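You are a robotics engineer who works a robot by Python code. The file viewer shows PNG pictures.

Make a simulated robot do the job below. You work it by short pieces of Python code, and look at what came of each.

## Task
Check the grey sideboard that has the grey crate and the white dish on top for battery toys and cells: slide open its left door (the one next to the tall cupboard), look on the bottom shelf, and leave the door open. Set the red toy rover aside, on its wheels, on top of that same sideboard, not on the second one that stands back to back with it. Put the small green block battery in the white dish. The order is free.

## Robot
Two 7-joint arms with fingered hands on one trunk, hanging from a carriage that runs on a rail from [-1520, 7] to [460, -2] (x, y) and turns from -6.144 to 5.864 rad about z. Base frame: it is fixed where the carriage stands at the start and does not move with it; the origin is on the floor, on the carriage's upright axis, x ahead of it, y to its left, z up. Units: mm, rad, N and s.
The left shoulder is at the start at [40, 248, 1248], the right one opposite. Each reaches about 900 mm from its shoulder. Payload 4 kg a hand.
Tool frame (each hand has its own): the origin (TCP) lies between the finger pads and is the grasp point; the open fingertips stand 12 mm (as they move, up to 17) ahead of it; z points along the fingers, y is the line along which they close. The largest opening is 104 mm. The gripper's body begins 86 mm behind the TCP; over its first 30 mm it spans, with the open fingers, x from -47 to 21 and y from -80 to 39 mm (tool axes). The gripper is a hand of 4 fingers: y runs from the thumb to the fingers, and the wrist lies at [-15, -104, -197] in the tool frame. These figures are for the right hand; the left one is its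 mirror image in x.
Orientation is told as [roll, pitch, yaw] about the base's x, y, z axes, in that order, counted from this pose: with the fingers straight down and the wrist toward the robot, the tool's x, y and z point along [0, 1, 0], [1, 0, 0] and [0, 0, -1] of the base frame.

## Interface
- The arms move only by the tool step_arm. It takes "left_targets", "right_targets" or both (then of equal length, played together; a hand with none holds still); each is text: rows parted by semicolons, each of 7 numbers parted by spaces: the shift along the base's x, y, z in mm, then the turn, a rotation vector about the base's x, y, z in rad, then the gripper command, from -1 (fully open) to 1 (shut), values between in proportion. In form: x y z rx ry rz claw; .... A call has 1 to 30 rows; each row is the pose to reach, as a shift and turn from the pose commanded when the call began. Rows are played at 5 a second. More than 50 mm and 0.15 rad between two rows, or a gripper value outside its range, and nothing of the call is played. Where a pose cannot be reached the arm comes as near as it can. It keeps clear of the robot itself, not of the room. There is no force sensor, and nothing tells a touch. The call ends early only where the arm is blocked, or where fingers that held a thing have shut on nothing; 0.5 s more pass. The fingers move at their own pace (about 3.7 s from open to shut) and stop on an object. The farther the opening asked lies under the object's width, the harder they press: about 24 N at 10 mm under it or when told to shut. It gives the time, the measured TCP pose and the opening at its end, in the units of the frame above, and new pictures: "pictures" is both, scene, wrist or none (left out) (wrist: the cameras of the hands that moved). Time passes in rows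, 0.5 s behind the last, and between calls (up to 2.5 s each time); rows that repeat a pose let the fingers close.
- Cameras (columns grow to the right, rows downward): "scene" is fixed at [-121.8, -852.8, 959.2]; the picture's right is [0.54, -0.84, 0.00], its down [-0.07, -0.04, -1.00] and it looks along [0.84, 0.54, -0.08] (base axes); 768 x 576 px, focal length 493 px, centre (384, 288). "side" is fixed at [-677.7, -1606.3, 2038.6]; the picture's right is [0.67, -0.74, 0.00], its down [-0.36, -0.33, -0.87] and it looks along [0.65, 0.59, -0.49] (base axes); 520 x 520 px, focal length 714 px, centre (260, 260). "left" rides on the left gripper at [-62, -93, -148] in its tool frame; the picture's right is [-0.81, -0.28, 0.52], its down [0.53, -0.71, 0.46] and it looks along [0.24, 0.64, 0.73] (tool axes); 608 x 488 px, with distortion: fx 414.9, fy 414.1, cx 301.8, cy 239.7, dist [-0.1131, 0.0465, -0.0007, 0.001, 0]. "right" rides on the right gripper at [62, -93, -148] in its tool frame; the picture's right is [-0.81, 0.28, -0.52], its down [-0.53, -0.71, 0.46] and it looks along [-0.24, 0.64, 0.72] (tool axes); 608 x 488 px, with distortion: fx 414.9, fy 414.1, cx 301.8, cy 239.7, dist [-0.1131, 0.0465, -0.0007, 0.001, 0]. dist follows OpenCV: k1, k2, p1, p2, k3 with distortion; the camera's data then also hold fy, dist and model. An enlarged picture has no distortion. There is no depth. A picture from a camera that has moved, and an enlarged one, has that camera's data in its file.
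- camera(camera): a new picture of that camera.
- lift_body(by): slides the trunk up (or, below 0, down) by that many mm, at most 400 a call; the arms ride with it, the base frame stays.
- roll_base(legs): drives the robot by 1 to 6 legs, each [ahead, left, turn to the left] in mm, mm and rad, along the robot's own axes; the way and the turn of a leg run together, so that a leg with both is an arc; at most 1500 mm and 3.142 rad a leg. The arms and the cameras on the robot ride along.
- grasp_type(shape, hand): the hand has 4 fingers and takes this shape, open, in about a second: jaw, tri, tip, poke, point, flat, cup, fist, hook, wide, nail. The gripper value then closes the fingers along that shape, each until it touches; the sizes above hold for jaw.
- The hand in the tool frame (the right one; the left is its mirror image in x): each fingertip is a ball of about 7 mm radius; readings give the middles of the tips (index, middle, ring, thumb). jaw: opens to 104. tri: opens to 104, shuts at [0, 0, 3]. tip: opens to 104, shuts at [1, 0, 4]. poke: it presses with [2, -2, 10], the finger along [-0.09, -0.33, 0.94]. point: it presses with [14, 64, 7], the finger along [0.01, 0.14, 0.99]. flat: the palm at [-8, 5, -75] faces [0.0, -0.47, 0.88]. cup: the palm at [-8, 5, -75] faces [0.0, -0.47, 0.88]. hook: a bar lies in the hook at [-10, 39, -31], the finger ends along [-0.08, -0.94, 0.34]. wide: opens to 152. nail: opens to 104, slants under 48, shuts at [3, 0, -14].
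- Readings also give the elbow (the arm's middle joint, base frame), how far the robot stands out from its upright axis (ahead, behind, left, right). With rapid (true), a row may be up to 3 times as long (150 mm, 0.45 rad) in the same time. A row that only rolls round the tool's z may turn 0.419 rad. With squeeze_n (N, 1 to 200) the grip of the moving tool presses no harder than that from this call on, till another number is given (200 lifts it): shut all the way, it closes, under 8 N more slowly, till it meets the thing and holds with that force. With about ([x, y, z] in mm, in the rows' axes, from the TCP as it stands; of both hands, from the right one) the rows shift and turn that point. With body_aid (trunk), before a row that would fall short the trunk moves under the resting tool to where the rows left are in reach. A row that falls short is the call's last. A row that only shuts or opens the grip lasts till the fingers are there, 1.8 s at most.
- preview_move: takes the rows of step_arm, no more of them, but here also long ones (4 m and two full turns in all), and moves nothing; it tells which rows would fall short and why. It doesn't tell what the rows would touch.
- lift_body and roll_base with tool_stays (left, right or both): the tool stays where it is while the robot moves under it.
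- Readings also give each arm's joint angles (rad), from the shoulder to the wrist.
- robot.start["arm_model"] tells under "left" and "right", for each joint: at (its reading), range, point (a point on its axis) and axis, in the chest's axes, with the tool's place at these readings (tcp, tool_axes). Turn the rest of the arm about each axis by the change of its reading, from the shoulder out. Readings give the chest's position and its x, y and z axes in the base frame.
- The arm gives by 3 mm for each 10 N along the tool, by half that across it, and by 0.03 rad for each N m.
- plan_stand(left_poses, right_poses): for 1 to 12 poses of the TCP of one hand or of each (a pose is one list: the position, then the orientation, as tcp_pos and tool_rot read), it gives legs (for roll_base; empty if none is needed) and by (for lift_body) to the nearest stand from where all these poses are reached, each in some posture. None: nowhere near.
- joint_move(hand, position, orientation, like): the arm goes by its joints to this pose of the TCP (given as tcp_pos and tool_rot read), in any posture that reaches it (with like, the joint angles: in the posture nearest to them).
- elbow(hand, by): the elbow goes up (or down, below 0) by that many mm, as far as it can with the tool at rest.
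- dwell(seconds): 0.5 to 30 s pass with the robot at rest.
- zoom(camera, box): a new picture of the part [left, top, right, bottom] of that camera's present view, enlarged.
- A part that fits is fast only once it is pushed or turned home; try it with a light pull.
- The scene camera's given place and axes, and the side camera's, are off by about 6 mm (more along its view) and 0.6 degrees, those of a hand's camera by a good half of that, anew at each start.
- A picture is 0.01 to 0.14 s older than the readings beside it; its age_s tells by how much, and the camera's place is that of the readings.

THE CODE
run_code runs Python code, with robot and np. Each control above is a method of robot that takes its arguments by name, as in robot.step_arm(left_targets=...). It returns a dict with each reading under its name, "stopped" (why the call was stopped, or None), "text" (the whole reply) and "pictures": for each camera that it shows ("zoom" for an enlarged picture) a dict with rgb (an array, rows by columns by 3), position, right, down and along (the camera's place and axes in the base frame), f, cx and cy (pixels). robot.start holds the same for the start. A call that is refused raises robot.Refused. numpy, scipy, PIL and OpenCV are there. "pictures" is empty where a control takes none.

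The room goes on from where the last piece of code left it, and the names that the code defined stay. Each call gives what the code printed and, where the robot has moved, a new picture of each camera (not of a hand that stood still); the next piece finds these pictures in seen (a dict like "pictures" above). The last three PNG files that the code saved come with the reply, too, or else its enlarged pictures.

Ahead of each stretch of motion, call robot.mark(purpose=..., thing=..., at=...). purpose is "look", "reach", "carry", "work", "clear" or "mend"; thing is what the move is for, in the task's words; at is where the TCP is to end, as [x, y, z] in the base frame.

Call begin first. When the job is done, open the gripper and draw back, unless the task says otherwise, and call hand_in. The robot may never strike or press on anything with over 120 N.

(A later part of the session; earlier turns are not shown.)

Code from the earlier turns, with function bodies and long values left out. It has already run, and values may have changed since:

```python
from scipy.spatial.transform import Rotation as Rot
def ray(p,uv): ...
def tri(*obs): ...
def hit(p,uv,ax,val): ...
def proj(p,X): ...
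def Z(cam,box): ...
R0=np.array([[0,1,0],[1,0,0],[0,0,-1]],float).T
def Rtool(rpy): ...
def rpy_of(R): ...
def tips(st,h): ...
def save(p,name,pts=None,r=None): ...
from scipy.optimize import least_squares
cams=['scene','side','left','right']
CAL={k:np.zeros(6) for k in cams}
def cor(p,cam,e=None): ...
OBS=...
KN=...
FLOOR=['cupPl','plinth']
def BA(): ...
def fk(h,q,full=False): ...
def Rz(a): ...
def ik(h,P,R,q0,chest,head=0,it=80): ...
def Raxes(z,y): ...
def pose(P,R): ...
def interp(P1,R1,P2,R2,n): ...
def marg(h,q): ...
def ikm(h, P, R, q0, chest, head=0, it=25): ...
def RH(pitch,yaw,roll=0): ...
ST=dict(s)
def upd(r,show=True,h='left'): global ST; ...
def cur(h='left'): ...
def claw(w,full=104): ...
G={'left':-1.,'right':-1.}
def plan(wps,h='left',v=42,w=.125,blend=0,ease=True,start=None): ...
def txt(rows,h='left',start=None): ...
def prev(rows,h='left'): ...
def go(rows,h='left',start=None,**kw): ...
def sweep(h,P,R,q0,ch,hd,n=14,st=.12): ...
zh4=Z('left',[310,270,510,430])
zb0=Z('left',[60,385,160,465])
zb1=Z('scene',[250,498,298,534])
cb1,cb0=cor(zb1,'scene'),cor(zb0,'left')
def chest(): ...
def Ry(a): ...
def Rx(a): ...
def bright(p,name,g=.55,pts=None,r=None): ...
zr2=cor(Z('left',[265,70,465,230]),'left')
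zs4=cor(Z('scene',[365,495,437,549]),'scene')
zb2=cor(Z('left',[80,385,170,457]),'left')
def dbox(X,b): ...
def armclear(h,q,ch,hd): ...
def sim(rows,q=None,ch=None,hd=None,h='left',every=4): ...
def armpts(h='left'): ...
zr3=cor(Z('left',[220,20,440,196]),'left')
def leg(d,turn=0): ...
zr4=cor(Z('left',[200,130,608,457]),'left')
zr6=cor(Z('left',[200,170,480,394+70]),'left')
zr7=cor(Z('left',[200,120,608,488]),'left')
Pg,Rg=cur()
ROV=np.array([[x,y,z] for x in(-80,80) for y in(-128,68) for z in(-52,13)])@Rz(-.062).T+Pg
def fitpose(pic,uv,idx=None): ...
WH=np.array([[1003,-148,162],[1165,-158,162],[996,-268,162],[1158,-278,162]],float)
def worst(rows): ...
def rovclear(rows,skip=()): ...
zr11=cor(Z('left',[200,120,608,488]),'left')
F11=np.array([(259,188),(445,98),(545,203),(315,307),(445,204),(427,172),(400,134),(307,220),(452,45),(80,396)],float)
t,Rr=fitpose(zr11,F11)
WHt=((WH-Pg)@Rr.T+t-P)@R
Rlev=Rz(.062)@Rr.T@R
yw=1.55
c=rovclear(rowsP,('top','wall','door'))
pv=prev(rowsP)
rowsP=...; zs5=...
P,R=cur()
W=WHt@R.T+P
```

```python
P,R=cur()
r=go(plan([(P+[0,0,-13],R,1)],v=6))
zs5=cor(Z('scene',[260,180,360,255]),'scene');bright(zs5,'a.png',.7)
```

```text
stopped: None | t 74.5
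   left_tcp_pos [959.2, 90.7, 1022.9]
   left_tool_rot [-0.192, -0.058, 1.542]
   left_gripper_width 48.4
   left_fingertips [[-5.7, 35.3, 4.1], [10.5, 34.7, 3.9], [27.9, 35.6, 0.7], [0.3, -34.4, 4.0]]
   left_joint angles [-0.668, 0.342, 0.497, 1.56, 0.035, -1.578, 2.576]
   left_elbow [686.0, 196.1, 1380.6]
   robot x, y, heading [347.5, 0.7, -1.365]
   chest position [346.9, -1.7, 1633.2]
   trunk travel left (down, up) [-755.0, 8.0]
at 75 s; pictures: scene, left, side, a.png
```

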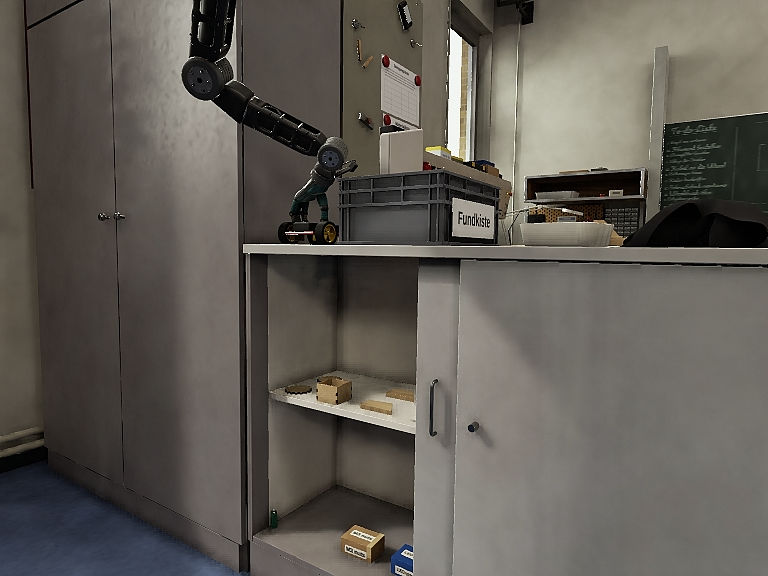

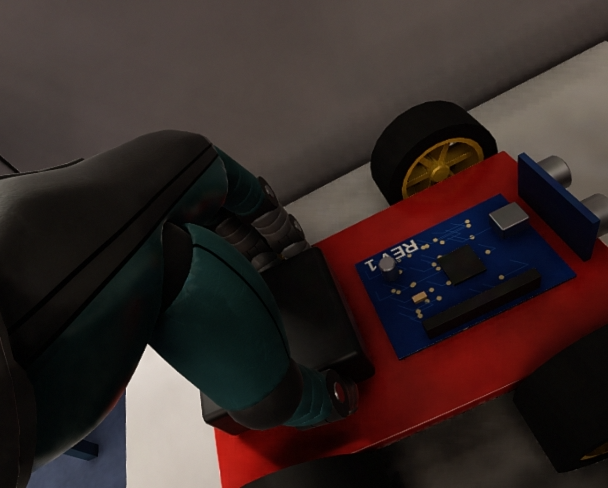

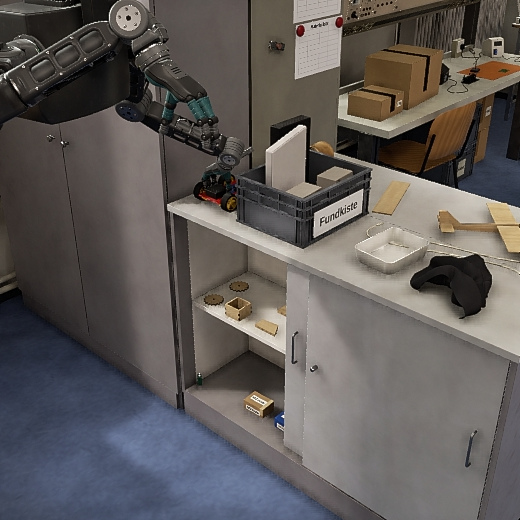

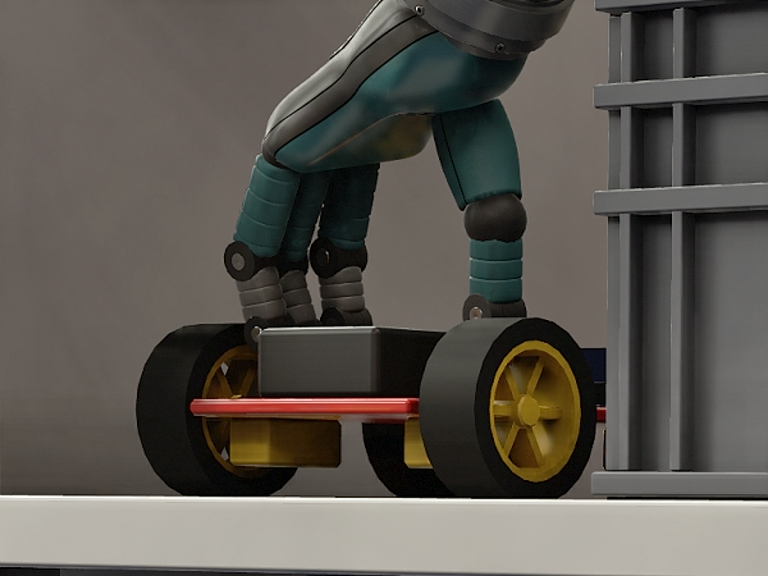

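```python
BC=np.array([890,189.7,152.]);Ba=np.radians(50)
def RB(az,p):
    a=np.array([np.cos(az),np.sin(az),0]);return Raxes(a*np.cos(p)+[0,0,-np.sin(p)],[a[1],-a[0],0])
Rb=RB(np.radians(57),np.radians(30))
P,R=cur();ch,hd=chest()
G['left']=claw(64)
Pout=np.array([735,70,235+755.])
rowsR=plan([(P+[0,0,50],R,None),([800,70,1080],Rz(-.35)@R,None),(Pout+[0,0,55],Rz(-.1)@Rx(.4)@R0,None),(Pout,Rb,None)],v=36,w=.13,blend=1)
G['left']=1
q=sim(rowsR,every=2);prev(rowsR)
c2=ch-[0,0,755];Pb=BC+[-3,-3.5,5]-4*Rb[:,2]
rows=plan([(Pb-60*Rb[:,2],Rb,0),(Pb,Rb,0)],start=(Pout-[0,0,755],Rb))
sim(rows,q,c2,hd,every=2)
```

```text
0 [ 959.   91. 1032.] [-0.68  0.34  0.51  1.59  0.04 -1.6   2.57] e 0.0 m 0.41 elb [ 685.  199. 1383.] wr [ 903.  -23. 1216.] (36, 'fore', 'crate')
2 [ 936.   88. 1072.] [-0.79  0.31  0.52  1.8   0.04 -1.68  2.56] e 0.0 m 0.33 elb [ 670.  225. 1400.] wr [ 875.  -23. 1256.] (53, 'fore', 'cup')
4 [ 868.   79. 1077.] [-0.92  0.23  0.39  1.99 -0.08 -1.65  2.59] e 0.0 m 0.23 elb [ 636.  253. 1420.] wr [ 791.  -22. 1261.] (84, 'fore', 'cup')
6 [ 807.   71. 1079.] [-1.01  0.2   0.22  2.1  -0.22 -1.62  2.62] e 0.0 m 0.14 elb [ 618.  271. 1440.] wr [ 716.  -18. 1263.] (115, 'fore', 'cup')
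8 [ 788.   70. 1073.] [-1.05  0.28  0.11  2.11 -0.28 -1.61  2.52] e 0.0 m 0.11 elb [ 637.  276. 1451.] wr [ 689.  -13. 1256.] (99, 'elb', 'cup')
10 [ 776.   70. 1067.] [-1.06  0.36  0.02  2.1  -0.32 -1.6   2.41] e 0.0 m 0.09 elb [ 662.  277. 1458.] wr [ 672.   -7. 1249.] (74, 'elb', 'cup')
12 [ 764.   70. 1060.] [-1.06  0.45 -0.07  2.09 -0.35 -1.58  2.28] e 0.0 m 0.09 elb [ 686.  273. 1464.] wr [ 656.   -0. 1243.] (50, 'elb', 'cup')
14 [ 752.   70. 1054.] [-1.05  0.53 -0.17  2.07 -0.38 -1.56  2.16] e 0.0 m 0.1 elb [ 710.  267. 1467.] wr [ 642.    7. 1238.] (26, 'elb', 'cup')
16 [ 740.   70. 1047.] [-1.03  0.61 -0.26  2.06 -0.41 -1.54  2.02] e 0.0 m 0.12 elb [ 731.  257. 1469.] wr [ 629.   14. 1234.] (5, 'elb', 'cup')
18 [ 735.   70. 1034.] [-0.92  0.62 -0.38  1.98 -0.45 -1.62  1.85] e 0.0 m 0.24 elb [ 734.  238. 1446.] wr [ 612.    6. 1210.] (2, 'elb', 'cup')
20 [ 735.   70. 1016.] [-0.76  0.58 -0.52  1.82 -0.53 -1.73  1.68] e 0.0 m 0.28 elb [ 724.  212. 1411.] wr [ 590.   -6. 1169.] (15, 'elb', 'cup')
22 [735.  70. 999.] [-0.62  0.52 -0.64  1.62 -0.61 -1.8   1.53] e 0.0 m 0.21 elb [ 710.  184. 1382.] wr [ 569.  -11. 1124.] (39, 'elb', 'cup')
24 [735.  70. 990.] [-0.56  0.48 -0.7   1.52 -0.65 -1.82  1.45] e 0.001 m 0.18 elb [ 701.  170. 1369.] wr [ 558.  -10. 1102.] (53, 'elb', 'cup')
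worst (0, 'elb', 'cup', 17)
25 rows: every row is in reach
left fingertips at the last pose, as now bent (base frame): [[765.0, 51.0, 982.0], [769.0, 58.0, 996.0], [773.0, 63.0, 1013.0], [708.0, 90.0, 988.0]]
0 [744.  75. 232.] [-0.56  0.49 -0.69  1.51 -0.64 -1.8   1.46] e 0.0 m 0.2 elb [704. 171. 616.] wr [567.  -5. 344.] (50, 'elb', 'cup')
2 [804. 109. 209.] [-0.58  0.56 -0.65  1.39 -0.59 -1.64  1.53] e 0.0 m 0.36 elb [724. 174. 627.] wr [627.  29. 321.] (31, 'elb', 'wall')
4 [866. 153. 180.] [-0.57  0.59 -0.63  1.17 -0.58 -1.44  1.62] e 0.0 m 0.57 elb [733. 169. 628.] wr [689.  73. 291.] (25, 'elb', 'wall')
6 [885. 183. 159.] [-0.53  0.55 -0.65  0.99 -0.6  -1.32  1.7 ] e 0.0 m 0.63 elb [724. 160. 619.] wr [709. 103. 271.] (36, 'elb', 'wall')
worst (24, 'elb', 'wall', 3)
at 75 s; pictures: scene, side
```

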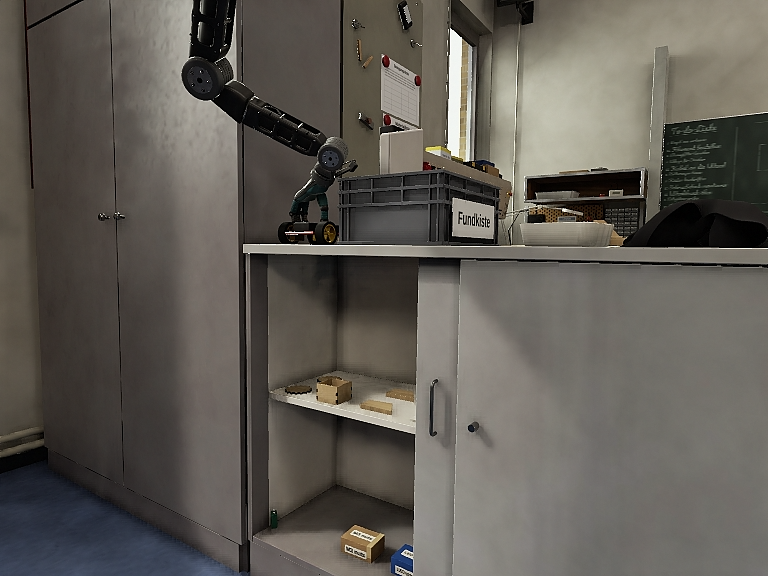

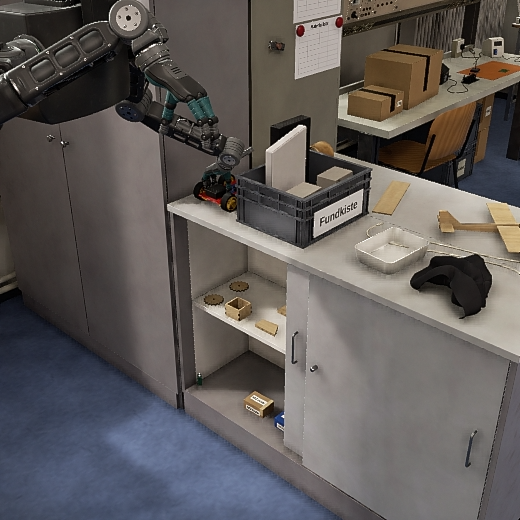

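```python
P,R=cur()
robot.mark(purpose='clear',thing='red toy rover',at=[725,75,1075])
G['left']=claw(65)
rows=[(P,R,claw(58)),(P,R,claw(65))]+plan([(P+[0,0,52],R,None),([850,75,1078],R,None)],v=28,blend=.5)
if worst(rows)>20:
    r=go(rows)
    if not r['stopped']:
        r=upd(robot.roll_base(legs=[leg(-125)]))
    zs5=cor(Z('scene',[260,180,360,255]),'scene');bright(zs5,'a.png',.7)
    zs6=cor(Z('side',[160,140,270,250]),'side');bright(zs6,'b.png',.7)
```

```text
clear (28, 'fore', 'crate') err 0.0
stopped: None | t 77.3
   left_tcp_pos [848.9, 74.9, 1075.2]
   left_tool_rot [-0.197, -0.056, 1.542]
   left_gripper_width 63.6
   left_fingertips [[-6.6, 38.7, 2.7], [10.7, 40.2, 4.3], [27.7, 39.7, -0.4], [-0.6, -40.9, 3.1]]
   left_joint angles [-0.834, 0.148, 0.421, 1.981, -0.082, -1.77, 2.669]
   left_elbow [616.8, 235.6, 1398.0]
   robot x, y, heading [347.5, 0.7, -1.365]
   chest position [348.3, -2.0, 1632.8]
   trunk travel left (down, up) [-755.0, 8.0]
stopped: None | t 78.8
   left_tcp_pos [719.8, 76.2, 1074.5]
   left_tool_rot [-0.196, -0.055, 1.541]
   left_gripper_width 63.6
   left_fingertips [[-6.6, 38.7, 2.7], [10.7, 40.2, 4.3], [27.7, 39.7, -0.4], [-0.6, -40.9, 3.1]]
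   left_joint angles [-0.834, 0.148, 0.422, 1.981, -0.08, -1.77, 2.669]
   left_elbow [484.0, 235.8, 1396.9]
   robot x, y, heading [218.5, -3.7, -1.366]
   chest position [220.3, -1.2, 1632.5]
   trunk travel left (down, up) [-755.0, 8.0]
at 79 s; pictures: scene, right, left, side, a.png, b.png
```

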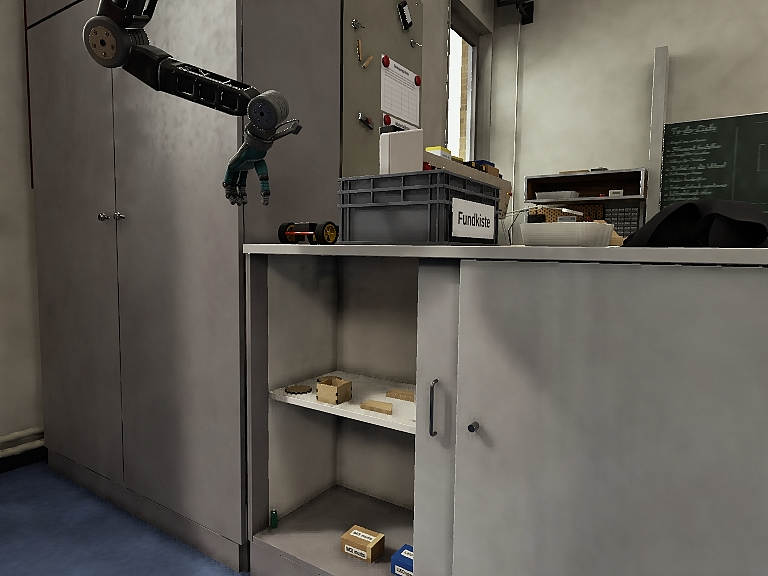

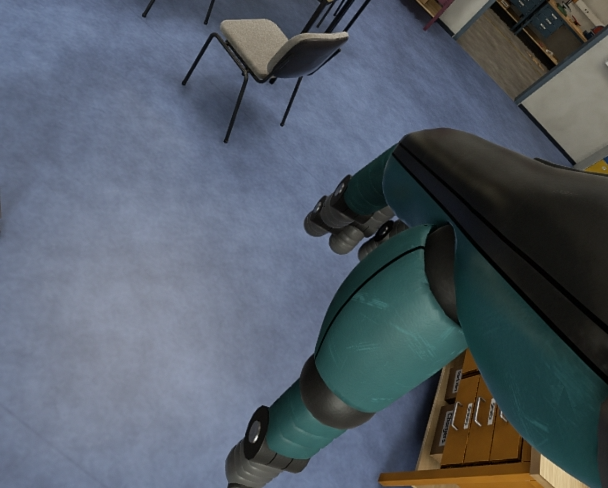

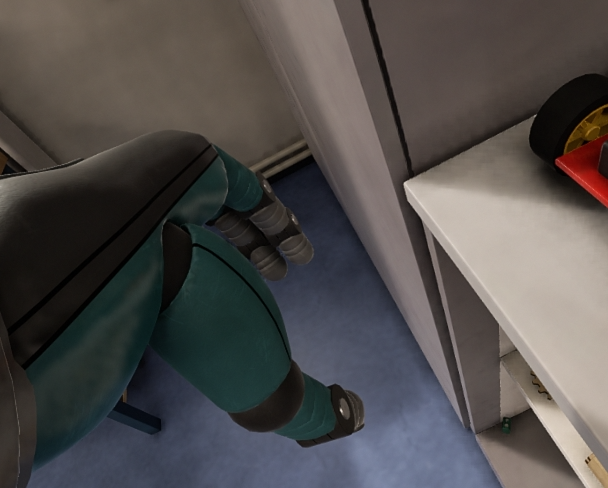

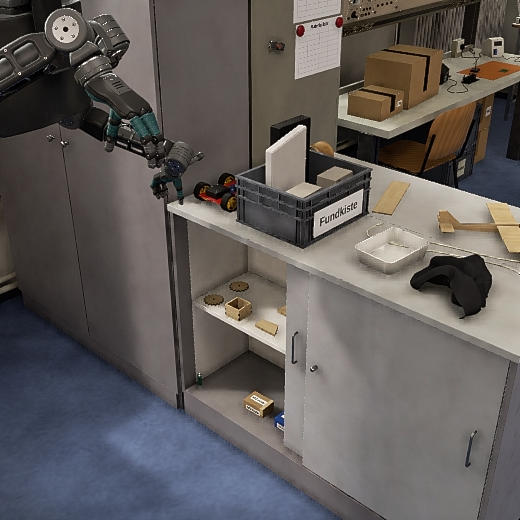

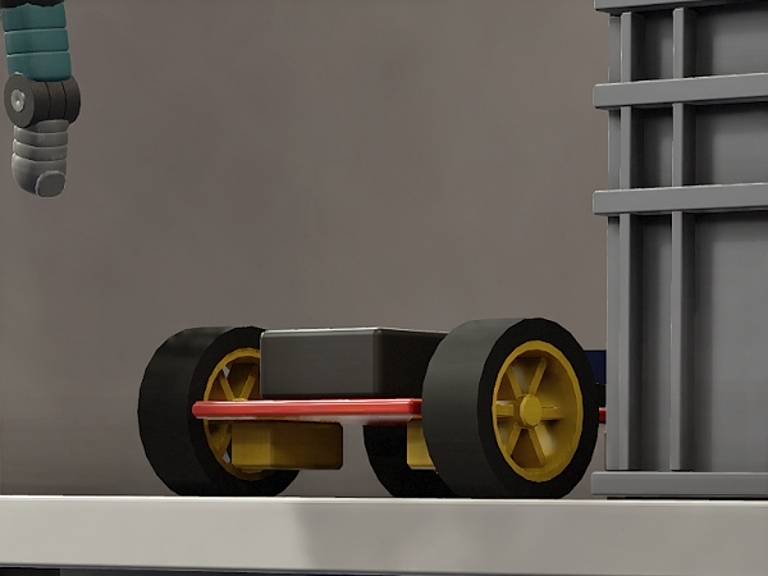

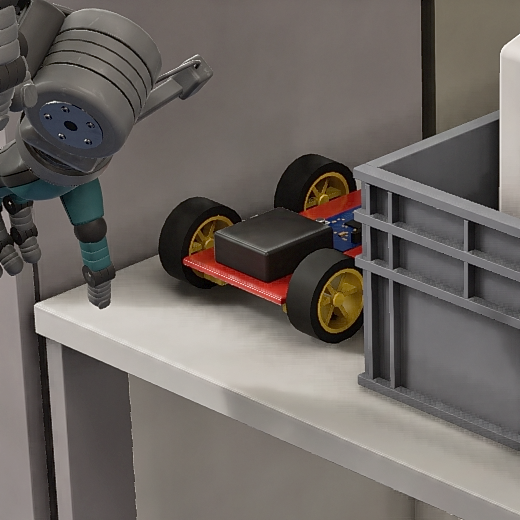

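```python
robot.mark(purpose='reach',thing='small green block battery',at=[885,183,157])
r=upd(robot.lift_body(by=-400),show=False)
if not r['stopped']:
    r=upd(robot.lift_body(by=-355),show=False)
    r=upd(robot.grasp_type(shape='tri',hand='left'));G['left']=-1.
zb3=cor(Z('left',[380,60,608,243]),'left');bright(zb3,'a.png',.6)
zs7=cor(Z('scene',[190,440,330,575]),'scene');bright(zs7,'b.png',.6)
```

```text
stopped: None | t 89.7
   left_tcp_pos [718.1, 75.6, 321.1]
   left_tool_rot [-0.196, -0.055, 1.541]
   left_gripper_width 98.4
   left_fingertips [[-8.7, 56.8, 3.3], [8.9, 59.2, 4.4], [24.6, -7.9, -50.2], [-0.3, -58.8, 1.7]]
   left_joint angles [-0.834, 0.148, 0.422, 1.981, -0.08, -1.77, 2.667]
   left_elbow [487.6, 232.6, 644.9]
   robot x, y, heading [219.1, 0.6, -1.364]
   chest position [217.0, -2.0, 878.6]
   trunk travel left (down, up) [0.0, 763.0]
at 90 s; pictures: scene, right, left, side, a.png, b.png
```

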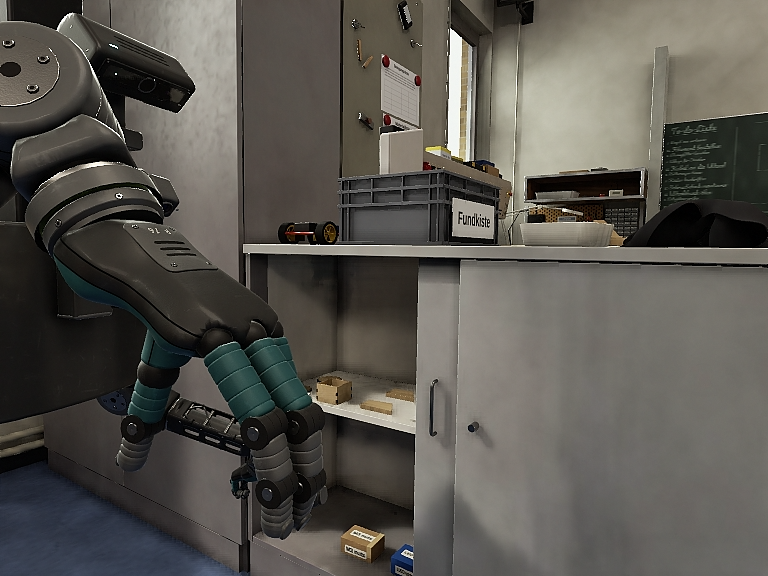

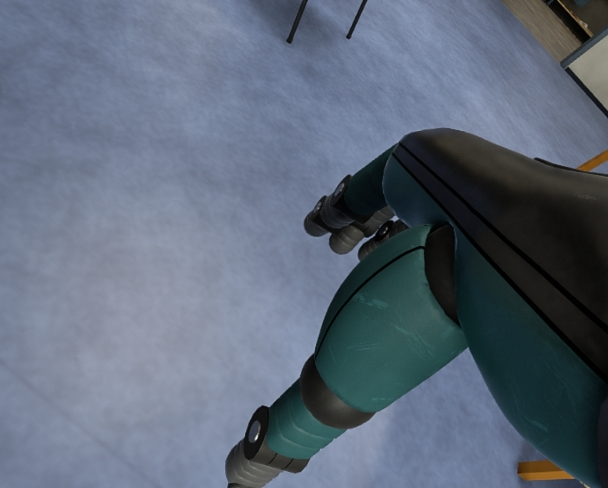

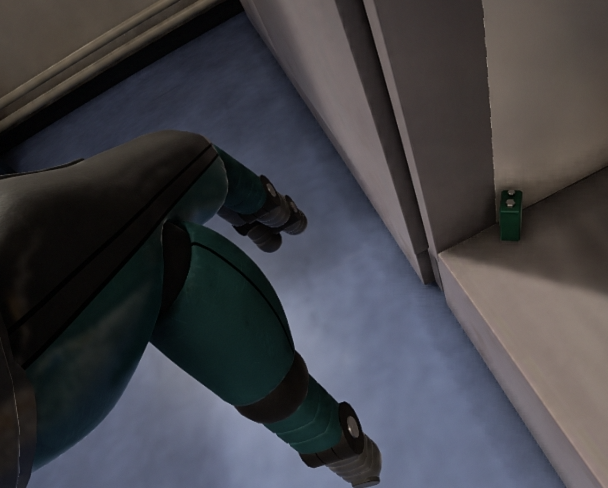

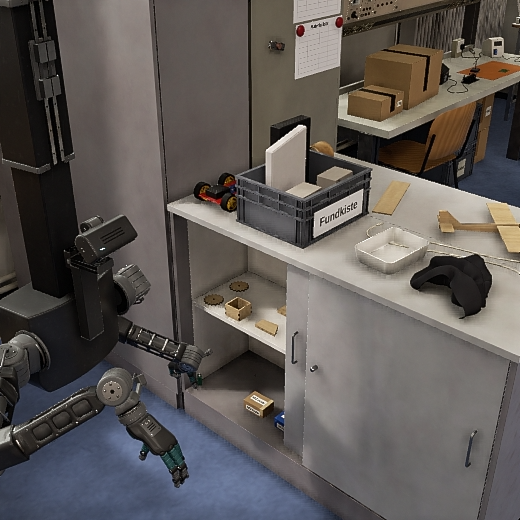

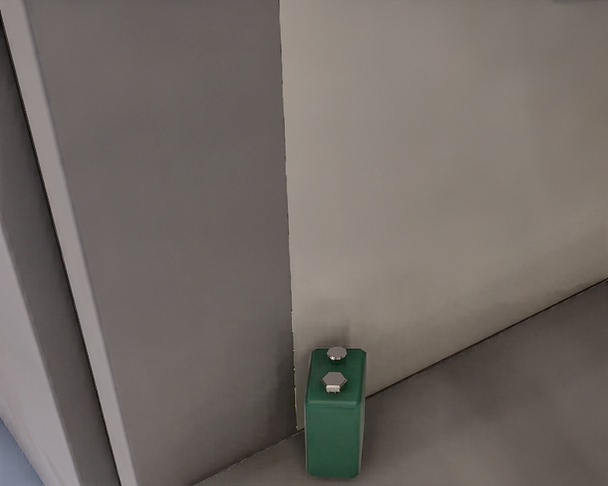

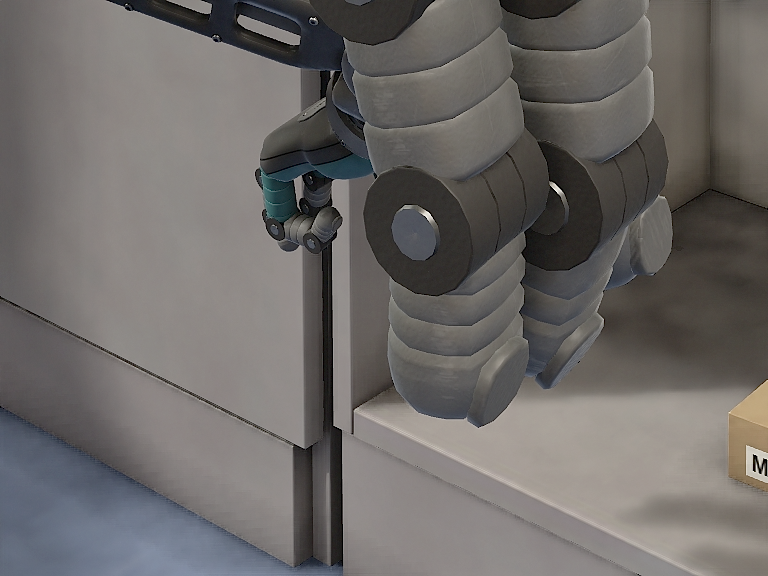

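```python
for n,u,v,w in(('hex',(389,226),(301,217),(335,379)),('round',(381,193),(336,177),(337,353)),('botNR',(437,485),(241,349),(359,477)),('botNL',(346,493),(188,306),(308,476)),('topFR',(422,194),(373,186),(366,350))):
    print(n,*tri((cb1,u),(cb0,v),(zb3,w)),*tri((cb0,v),(zb3,w)))
print([hit(zb3,u,2,130.5).round(1) for u in((299,430),(607,279),(195,484))])
Rb=RB(np.radians(56),np.radians(33))
Pb=BC+[-2.6,-3.1,4]-3.5*Rb[:,2]
rows=plan([([735,80,250],Rz(.1)@Rx(.4)@R0,claw(55)),(Pb-60*Rb[:,2],Rb,claw(27))],v=36,w=.135,blend=2)
q=sim(rows,every=3);prev(rows+plan([(Pb,Rb,None)],start=rows[-1][:2]))
sim(plan([(Pb,Rb,None)],start=rows[-1][:2]),q)
```

```text
hex [886.504 185.639 177.88 ] [1.1, 1.4, 1.3] [883.453 180.283 186.959] [0.3, 0.3]
round [893.608 194.805 178.161] [1.3, 1.6, 1.2] [890.814 189.725 186.308] [0.5, 0.5]
botNR [889.431 176.272 129.41 ] [1.4, 1.9, 1.8] [884.241 168.129 145.735] [0.4, 0.4]
botNL [876.057 185.917 130.82 ] [1.5, 1.7, 1.0] [873.315 180.322 140.974] [0.5, 0.5]
topFR [903.77  194.43  173.371] [1.3, 1.3, 1.0] [901.459 190.269 179.97 ] [0.3, 0.3]
[array([886.4, 207. , 130.5]), array([1010.2,  206.5,  130.5]), array([842.3, 205.9, 130.5])]
0 [718.  76. 320.] [-0.84  0.16  0.41  1.98 -0.08 -1.76  2.65] e 0.0 m 0.24 elb [487. 235. 645.] wr [661. -37. 504.] (183, 'fore', 'shelf')
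3 [723.  77. 302.] [-0.89  0.29  0.3   1.93 -0.09 -1.68  2.46] e 0.0 m 0.26 elb [523. 245. 661.] wr [650. -32. 484.] (194, 'fore', 'shelf')
6 [727.  78. 283.] [-0.93  0.43  0.18  1.88 -0.11 -1.57  2.25] e 0.0 m 0.23 elb [562. 248. 679.] wr [641. -21. 465.] (174, 'elb', 'cup')
9 [732.  79. 264.] [-0.95  0.57  0.06  1.83 -0.11 -1.43  2.04] e 0.0 m 0.2 elb [600. 244. 695.] wr [637.  -6. 448.] (136, 'elb', 'cup')
12 [752.  89. 243.] [-0.91  0.69 -0.08  1.71 -0.16 -1.33  1.85] e 0.0 m 0.24 elb [634. 225. 700.] wr [644.   9. 421.] (103, 'elb', 'cup')
15 [803. 115. 217.] [-0.76  0.74 -0.27  1.46 -0.31 -1.27  1.68] e 0.0 m 0.4 elb [648. 195. 681.] wr [661.  31. 369.] (93, 'elb', 'cup')
18 [853. 140. 193.] [-0.59  0.72 -0.46  1.12 -0.52 -1.18  1.58] e 0.0 m 0.57 elb [644. 164. 652.] wr [681.  66. 315.] (107, 'elb', 'cup')
19 [858. 142. 191.] [-0.57  0.71 -0.47  1.09 -0.54 -1.17  1.57] e 0.001 m 0.58 elb [643. 161. 649.] wr [683.  70. 311.] (109, 'elb', 'cup')
worst (93, 'elb', 'cup', 14)
23 rows: every row is in reach
left fingertips at the last pose, as now bent (base frame): [[933.0, 151.0, 148.0], [940.0, 158.0, 162.0], [864.0, 165.0, 205.0], [839.0, 219.0, 156.0]]
0 [864. 152. 183.] [-0.55  0.7  -0.48  1.02 -0.56 -1.12  1.6 ] e 0.0 m 0.6 elb [639. 157. 644.] wr [689.  80. 303.] (114, 'elb', 'cup')
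2 [886. 184. 158.] [-0.43  0.62 -0.53  0.7  -0.65 -0.96  1.73] e 0.0 m 0.67 elb [622. 131. 619.] wr [711. 112. 278.] (99, 'fore', 'wall')
worst (99, 'fore', 'wall', 2)
at 90 s; pictures: scene, side
```

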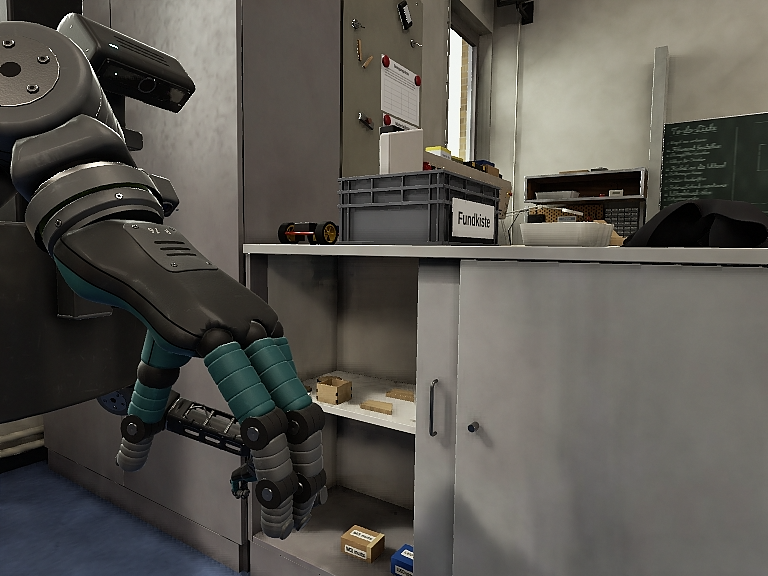

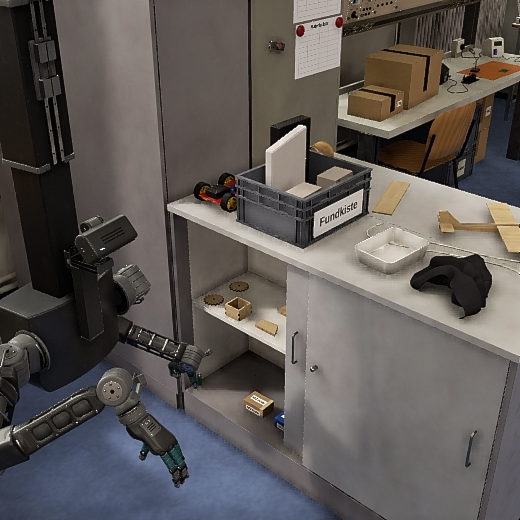

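```python
robot.mark(purpose='reach',thing='small green block battery',at=list(map(float,Pb)))
rows=plan([([735,80,250],Rz(.1)@Rx(.4)@R0,claw(42)),(Pb-60*Rb[:,2],Rb,claw(27))],v=36,w=.135,blend=2)
r=go(rows)
zb4=cor(Z('left',[230,170,480,370]),'left')
ax=np.array([np.cos(Ba),np.sin(Ba),0]);nx=np.array([-ax[1],ax[0],0])
BCOR=np.array([BC+ax*i*13.25+nx*j*8.5+[0,0,k*22] for i in(-1,1) for j in(-1,1) for k in(-1,1)])
bright(zb4,'a.png',.55,np.vstack([BCOR,tips(ST,'left')]),.7)
bright(Z('side',[150,330,250,430]),'b.png',.6)
print(tips(ST,'left'))
```

```text
stopped: None | t 94.3
   left_tcp_pos [855.9, 142.2, 190.5]
   left_tool_rot [0.997, 0.004, -0.596]
   left_gripper_width 28.4
   left_fingertips [[-9.2, 20.4, 3.8], [8.8, 21.2, 3.6], [25.5, -7.1, -55.6], [0.2, -21.3, 3.1]]
   left_joint angles [-0.581, 0.705, -0.454, 1.1, -0.553, -1.164, 1.559]
   left_elbow [643.2, 164.5, 646.0]
   robot x, y, heading [219.1, 0.6, -1.364]
   chest position [217.5, -1.6, 876.1]
   trunk travel left (down, up) [0.0, 763.0]
[[871.738 129.279 180.629]
 [877.841 136.743 195.852]
 [831.753 118.881 242.125]
 [839.79  156.404 189.07 ]]
at 94 s; pictures: scene, left, side, a.png, b.png
```

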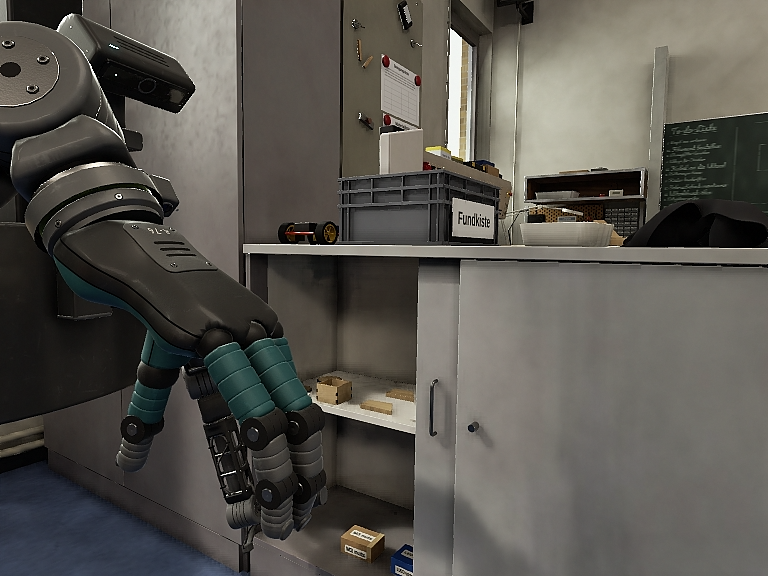

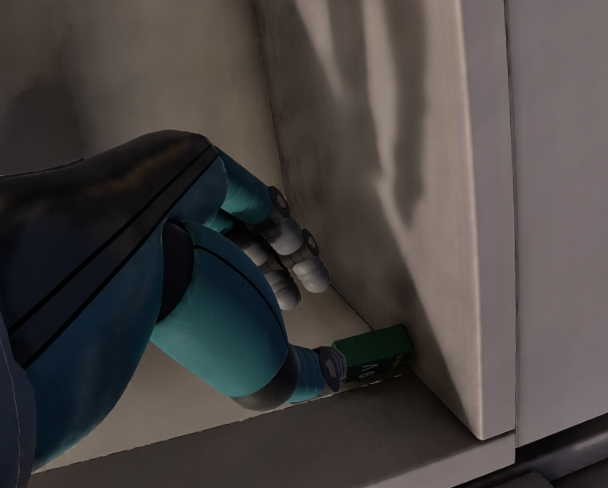

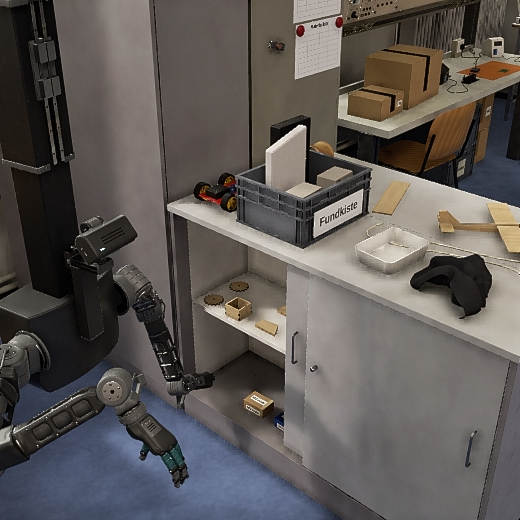

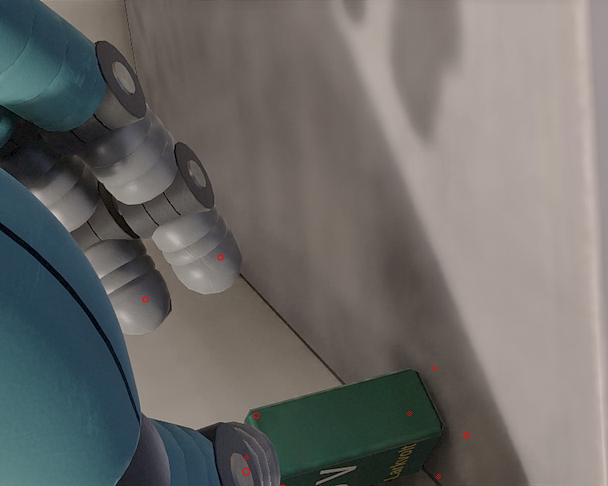

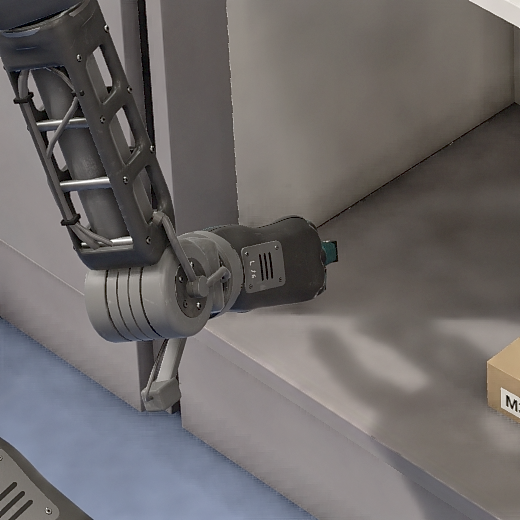

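```python
rb5=Z('left',[300,290,500,450]); rb6=Z('left',[250,220,370,316])
bright(rb5,'a.png',.5);bright(rb6,'b.png',.55)
```

```text
at 94 s; pictures: a.png, b.png
```

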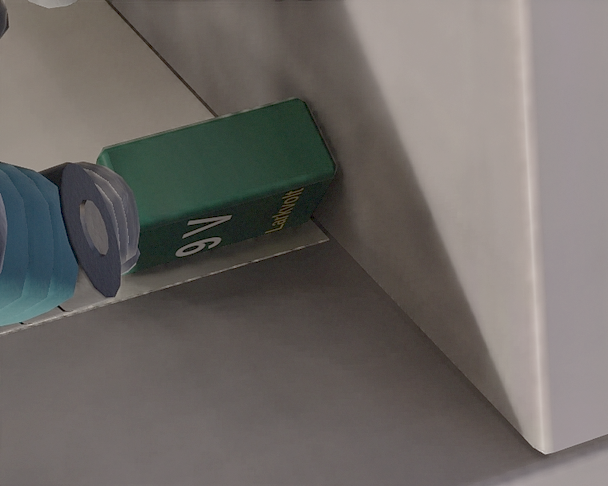

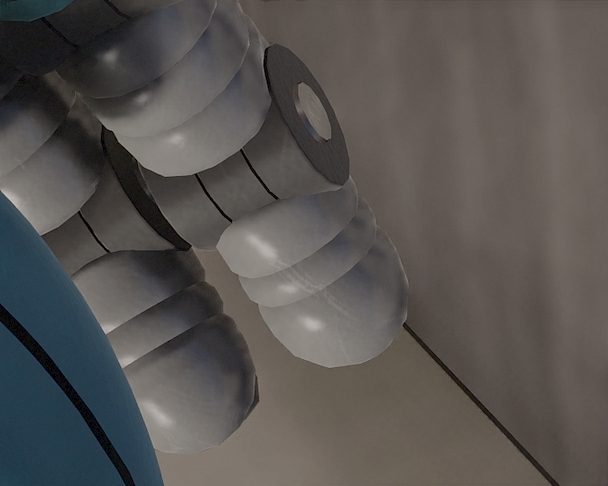

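```python
def uncor(p,cam):
    e=CAL[cam];M2=np.stack([p['right'],p['down'],p['along']],1);M=M2@Rot.from_rotvec(e[3:]).as_matrix().T
    q=dict(p);q['position']=p['position']-M@e[:3];q['right'],q['down'],q['along']=M.T;return q
U=lambda p:uncor(p,'left');US=lambda p:uncor(p,'scene')
O={k:list(v) for k,v in OBS.items()}
O['plateFL']+=[('left',rb5,(545,454))]
O['hTop']+=[('left',zh4,(481,108))]
O['hex']=[('scene',zb1,(389,226)),('left',zb0,(301,217)),('left',U(zb3),(335,379))]
O['round']=[('scene',zb1,(381,193)),('left',zb0,(336,177)),('left',U(zb3),(337,353))]
O['botNR']=[('scene',zb1,(437,485)),('left',zb0,(241,349)),('left',U(zb3),(359,477)),('left',U(zb2),(407,250)),('left',rb5,(302,97))]
O['botNL']=[('scene',zb1,(346,493)),('left',zb0,(188,306)),('left',U(zb3),(308,476)),('left',U(zb2),(364,337)),('left',rb5,(338,171))]
O['topNR']=[('scene',zb1,(436,263)),('left',zb0,(299,273)),('left',U(zb2),(229,179)),('left',rb5,(101,150))]
O['wallseam']=[('scene',zb1,(305,441)),('left',U(zb2),(305,335)),('left',U(zb3),(297,430)),('left',rb5,(329,238))]
O['ledTBL']=[('left',U(zr4),(405,484)),('left',U(zr2),(319,353)),('left',U(zr3),(285,297)),('scene',US(zs4),(434,521))]
O['boxBNR']=[('left',U(zr4),(271,316)),('left',U(zr2),(233,298)),('left',U(zr3),(224,268)),('left',U(zr6),(395,358))]
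O['pcbNL']=[('left',U(zr4),(296,300)),('left',U(zr2),(258,281)),('left',U(zr3),(245,251)),('left',U(zr6),(427,335)),('left',U(zr7),(314,299))]
tp=tips(ST,'left')
K2=KN+[('left',rb6,(335,294),tp[0]),('left',rb6,(186,383),tp[1])]
names=list(O);keys=sorted({tuple(np.round(p['position'])) for v in O.values() for k,p,uv in v if k=='left'})
def jig(q,d):
    q=dict(q);Rd=Rot.from_rotvec(d[3:]).as_matrix();c=q['position']+180*q['along']
    q['position']=c+d[:3]+Rd@(q['position']-c)
    for k in('right','down','along'): q[k]=Rd@q[k]
    return q
def ang(q,uv,X,sg=.5):
    o,d=ray(q,uv);v=X-o;n=np.linalg.norm(v);return np.cross(d,v/n)/np.hypot(0.0008,sg/n)
nk=len(keys)
def res(x):
    E={k:x[6*i:6*i+6] for i,k in enumerate(cams)};D=x[24:24+6*nk].reshape(-1,6);X=x[24+6*nk:].reshape(-1,3);r=[]
    for k in cams:
        f=1 if k in('scene','side') else .55
        r+=list(E[k][:3]/(np.array([4,4,7])*f))+list(E[k][3:]/(0.008*f))
    r+=list((D/[1,1,1,.003,.003,.003]).ravel())
    for n,Xi in zip(names,X):
        for k,p,uv in O[n]:
            q=cor(p,k,E[k])
            if k=='left': q=jig(q,D[keys.index(tuple(np.round(p['position'])))])
            r+=list(ang(q,uv,Xi))
        if n in FLOOR: r.append(Xi[2]/3)
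    for k,p,uv,Xi in K2: r+=list(ang(cor(p,k,E[k]),uv,Xi,.6 if k=='left' else 1.3))
    I=names.index
    r+=[(X[I('botNR')][2]-X[I(n)][2])/sg for n,sg in(('botNL',.3),('wallseam',.5),('plateFL',1))]+[(X[I('wallseam')][1]-X[I('plateFL')][1])/.7]
    return np.array(r)
X0=np.array([tri(*[(cor(p,k),uv) for k,p,uv in O[n]])[0] for n in names])
o=least_squares(res,np.r_[np.concatenate([CAL[k] for k in cams]),np.zeros(6*nk),X0.ravel()],loss='soft_l1',x_scale='jac',max_nfev=15)
CAL2={k:o.x[6*i:6*i+6] for i,k in enumerate(cams)};D=o.x[24:24+6*nk].reshape(-1,6);X=dict(zip(names,o.x[24+6*nk:].reshape(-1,3)))
print(o.cost,CAL2['left'][:3],np.degrees(CAL2['left'][3:]))
dn=D[keys.index(tuple(np.round(rb5['position'])))];print('pose error now',dn)
for n in('hex','round','botNR','botNL','topNR','wallseam','plateFL','topTL','crateFLb'):print(n,X[n].round(1))
print(proj(cor(rb6,'left',CAL2['left']),tp[:2]))
```

```text
20.03044796857252 [-1.341 -0.7    2.757] [ 0.163 -0.366  0.147]
pose error now [-0.239  0.237 -0.108  0.     0.001 -0.   ]
hex [889.3 185.8 177.3]
round [896.5 195.1 177.3]
botNR [891.6 175.6 130.8]
botNL [878.6 185.5 130.8]
topNR [890.6 175.  173.4]
wallseam [887.1 205.1 130.6]
plateFL [823.6 204.9 129.3]
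topTL [816.  227.2 970.4]
crateFLb [879.7 -55.2 973.2]
[[342.257 291.082]
 [184.406 380.559]]
at 94 s; pictures: none, as the robot has not moved
```

```python
RAW={'zb2':U(zb2),'zb3':U(zb3),'rb5':rb5,'zb0':zb0,'zb1':zb1}
CAL_OLD={k:v.copy() for k,v in CAL.items()}
for k in cams: CAL[k]=CAL2[k].copy()
for n,cam,pts in(('zb1','scene',[(437,485),(346,493),(305,441),(440,362),(767,159),(100,575)]),('zb0','left',[(241,349),(188,306),(350,224),(560,218)]),('zb2','left',[(407,250),(364,337),(305,335),(371,0),(279,485)]),('zb3','left',[(359,477),(308,476),(297,430),(607,279),(195,484)]),('rb5','left',[(302,97),(338,171),(329,238),(217,116),(107,0),(530,443),(545,454),(312,216)])):
    for z in((129,131) if n=='rb5' else (130,)):
        print(n,z,[hit(cor(RAW[n],cam),u,2,z)[:2].round(1).tolist() for u in pts])
```

```text
zb1 130 [[890.7, 175.0], [879.3, 186.9], [887.2, 205.9], [920.8, 204.7], [1011.0, 204.6], [835.3, 204.3]]
zb0 130 [[890.6, 175.2], [878.2, 185.8], [914.9, 204.4], [969.0, 204.6]]
zb2 130 [[892.8, 177.0], [879.0, 186.0], [887.4, 204.9], [963.4, 203.8], [858.0, 204.2]]
zb3 130 [[892.6, 176.7], [879.0, 186.5], [888.1, 206.8], [1012.6, 205.7], [844.5, 205.4]]
rb5 129 [[896.8, 178.2], [883.7, 188.2], [890.8, 207.2], [948.5, 206.4], [1038.7, 206.8], [827.2, 205.4], [823.7, 204.5], [898.0, 206.2]]
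rb5 131 [[892.3, 175.7], [879.5, 185.5], [886.5, 204.1], [942.9, 203.3], [1031.1, 203.6], [824.3, 202.3], [820.8, 201.4], [893.5, 203.1]]
at 94 s; pictures: none, as the robot has not moved
```

```python
Rb=RB(np.radians(62),np.radians(33))
Pb=np.array([890.4,185,158.9])
robot.mark(purpose='reach',thing='small green block battery',at=list(map(float,Pb)))
Pprev,Rprev=cur()
Pi=Pb-22*np.array([np.cos(np.radians(50)),np.sin(np.radians(50)),0])+[0,0,5]
rows=plan([(Pi,Rb,claw(23))],v=14,w=.06)
r=go(rows)
rb7=Z('left',[280,260,530,460]); rb8=Z('left',[290,290,420,394]); rb9=robot.camera(camera='left')['pictures']['left']
NL=np.array([880.3,186.1,130.5]);NR=np.array([893.2,176.2,130.5]);av=np.array([.609,.793,0]);nv=np.array([-.793,.609,0])
bright(cor(rb7,'left'),'a.png',.5,np.vstack([NL,NR,NL+[0,0,43],NR+[0,0,43],NL+26*av,tips(ST,'left')]),.6);bright(cor(rb8,'left'),'b.png',.5,tips(ST,'left')[3],7.5)
print(Pi,tips(ST,'left'))
```

```text
stopped: None | t 96.0
   left_tcp_pos [877.3, 168.3, 163.1]
   left_tool_rot [0.992, -0.004, -0.492]
   left_gripper_width 24.9
   left_fingertips [[-9.3, 17.4, 4.0], [9.2, 18.7, 2.8], [25.5, -7.1, -55.6], [0.0, -20.3, 3.1]]
   left_joint angles [-0.447, 0.627, -0.449, 0.813, -0.545, -1.035, 1.606]
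   left_elbow [625.5, 134.5, 620.3]
   robot x, y, heading [219.1, 0.6, -1.364]
   chest position [217.5, -1.6, 876.1]
   trunk travel left (down, up) [0.0, 763.0]
[876.259 168.147 163.9  ] [[891.85  158.529 153.196]
 [897.245 165.98  169.345]
 [855.462 143.023 214.832]
 [860.64  180.174 161.323]]
at 96 s; pictures: scene, left, side, a.png, b.png
```

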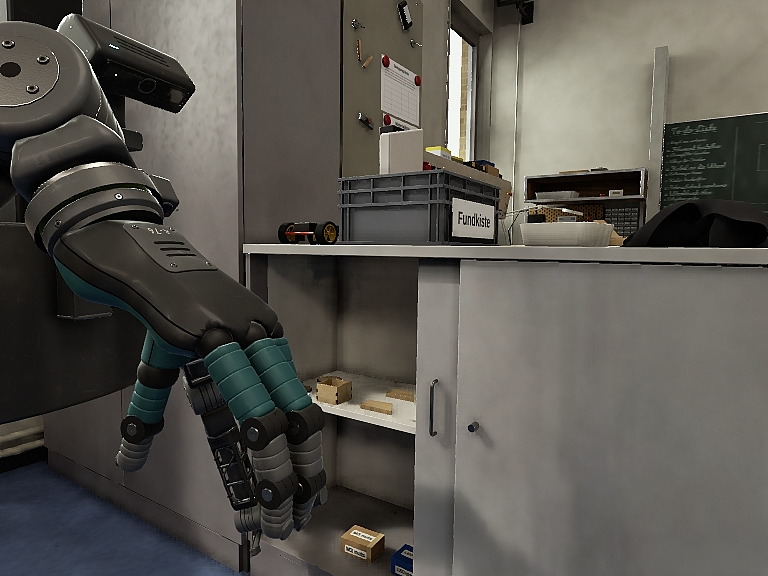

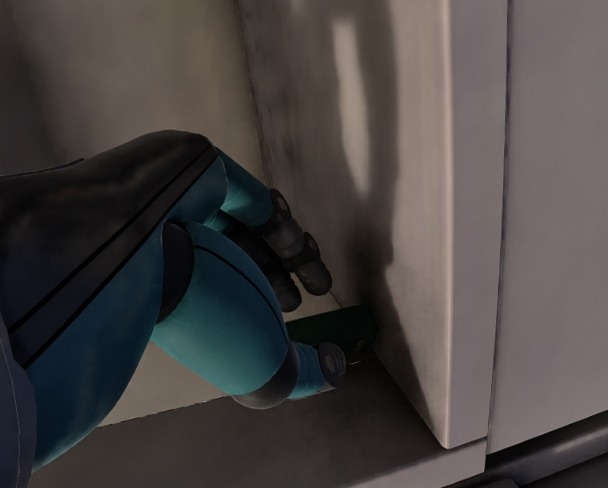

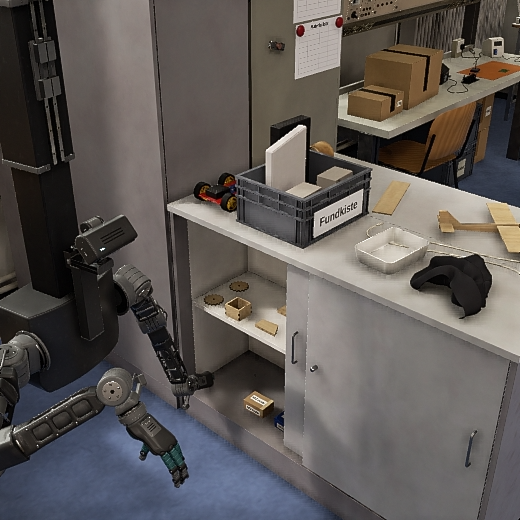

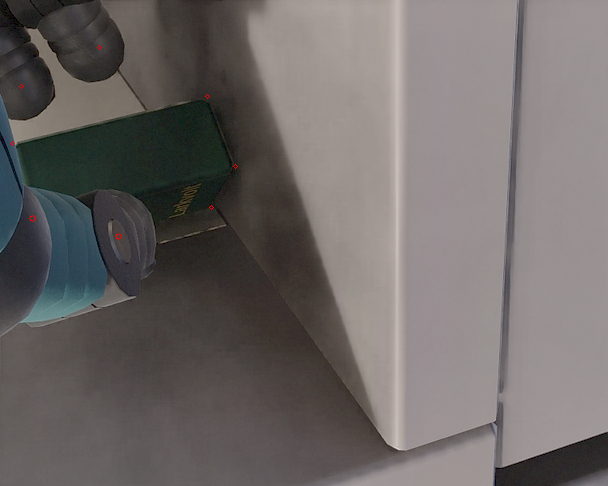

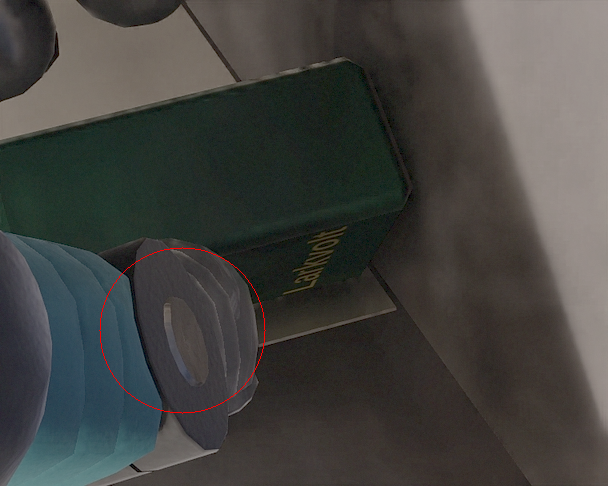

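```python
P,R=cur()
Pf=P+[14.2,16.2,-4]
r=go(plan([(Pf,R,None)],v=7))
def sd():
    t=tips(ST,'left')
    print('thumb s,d,z',((t[3]-NL)@av).round(1),((t[3]-NL)@nv).round(1),t[3].round(1),'| index',((t[0]-NR)@av).round(1),(-(t[0]-NR)@nv).round(1),'| middle',((t[1]-NR)@av).round(1),(-(t[1]-NR)@nv).round(1))
sd()
rb10=Z('left',[250,235,450,395])
bright(cor(rb10,'left'),'a.png',.45,np.vstack([NL,NR,NL+26*av,tips(ST,'left')]),.6)
```

```text
stopped: None | t 97.6
   left_tcp_pos [893.4, 183.6, 159.3]
   left_tool_rot [0.992, -0.004, -0.492]
   left_gripper_width 25.1
   left_fingertips [[-8.7, 18.8, 4.3], [9.2, 18.7, 2.8], [25.5, -7.1, -55.6], [0.0, -20.3, 3.1]]
   left_joint angles [-0.403, 0.609, -0.463, 0.684, -0.579, -0.955, 1.655]
   left_elbow [624.3, 125.9, 617.1]
   robot x, y, heading [219.1, 0.6, -1.364]
   chest position [217.6, -1.7, 876.1]
   trunk travel left (down, up) [0.0, 763.0]
thumb s,d,z 5.3 8.5 [876.7 195.5 157.5] | index 7.9 14.4 | middle 16.3 12.9
at 98 s; pictures: scene, left, side, a.png
```

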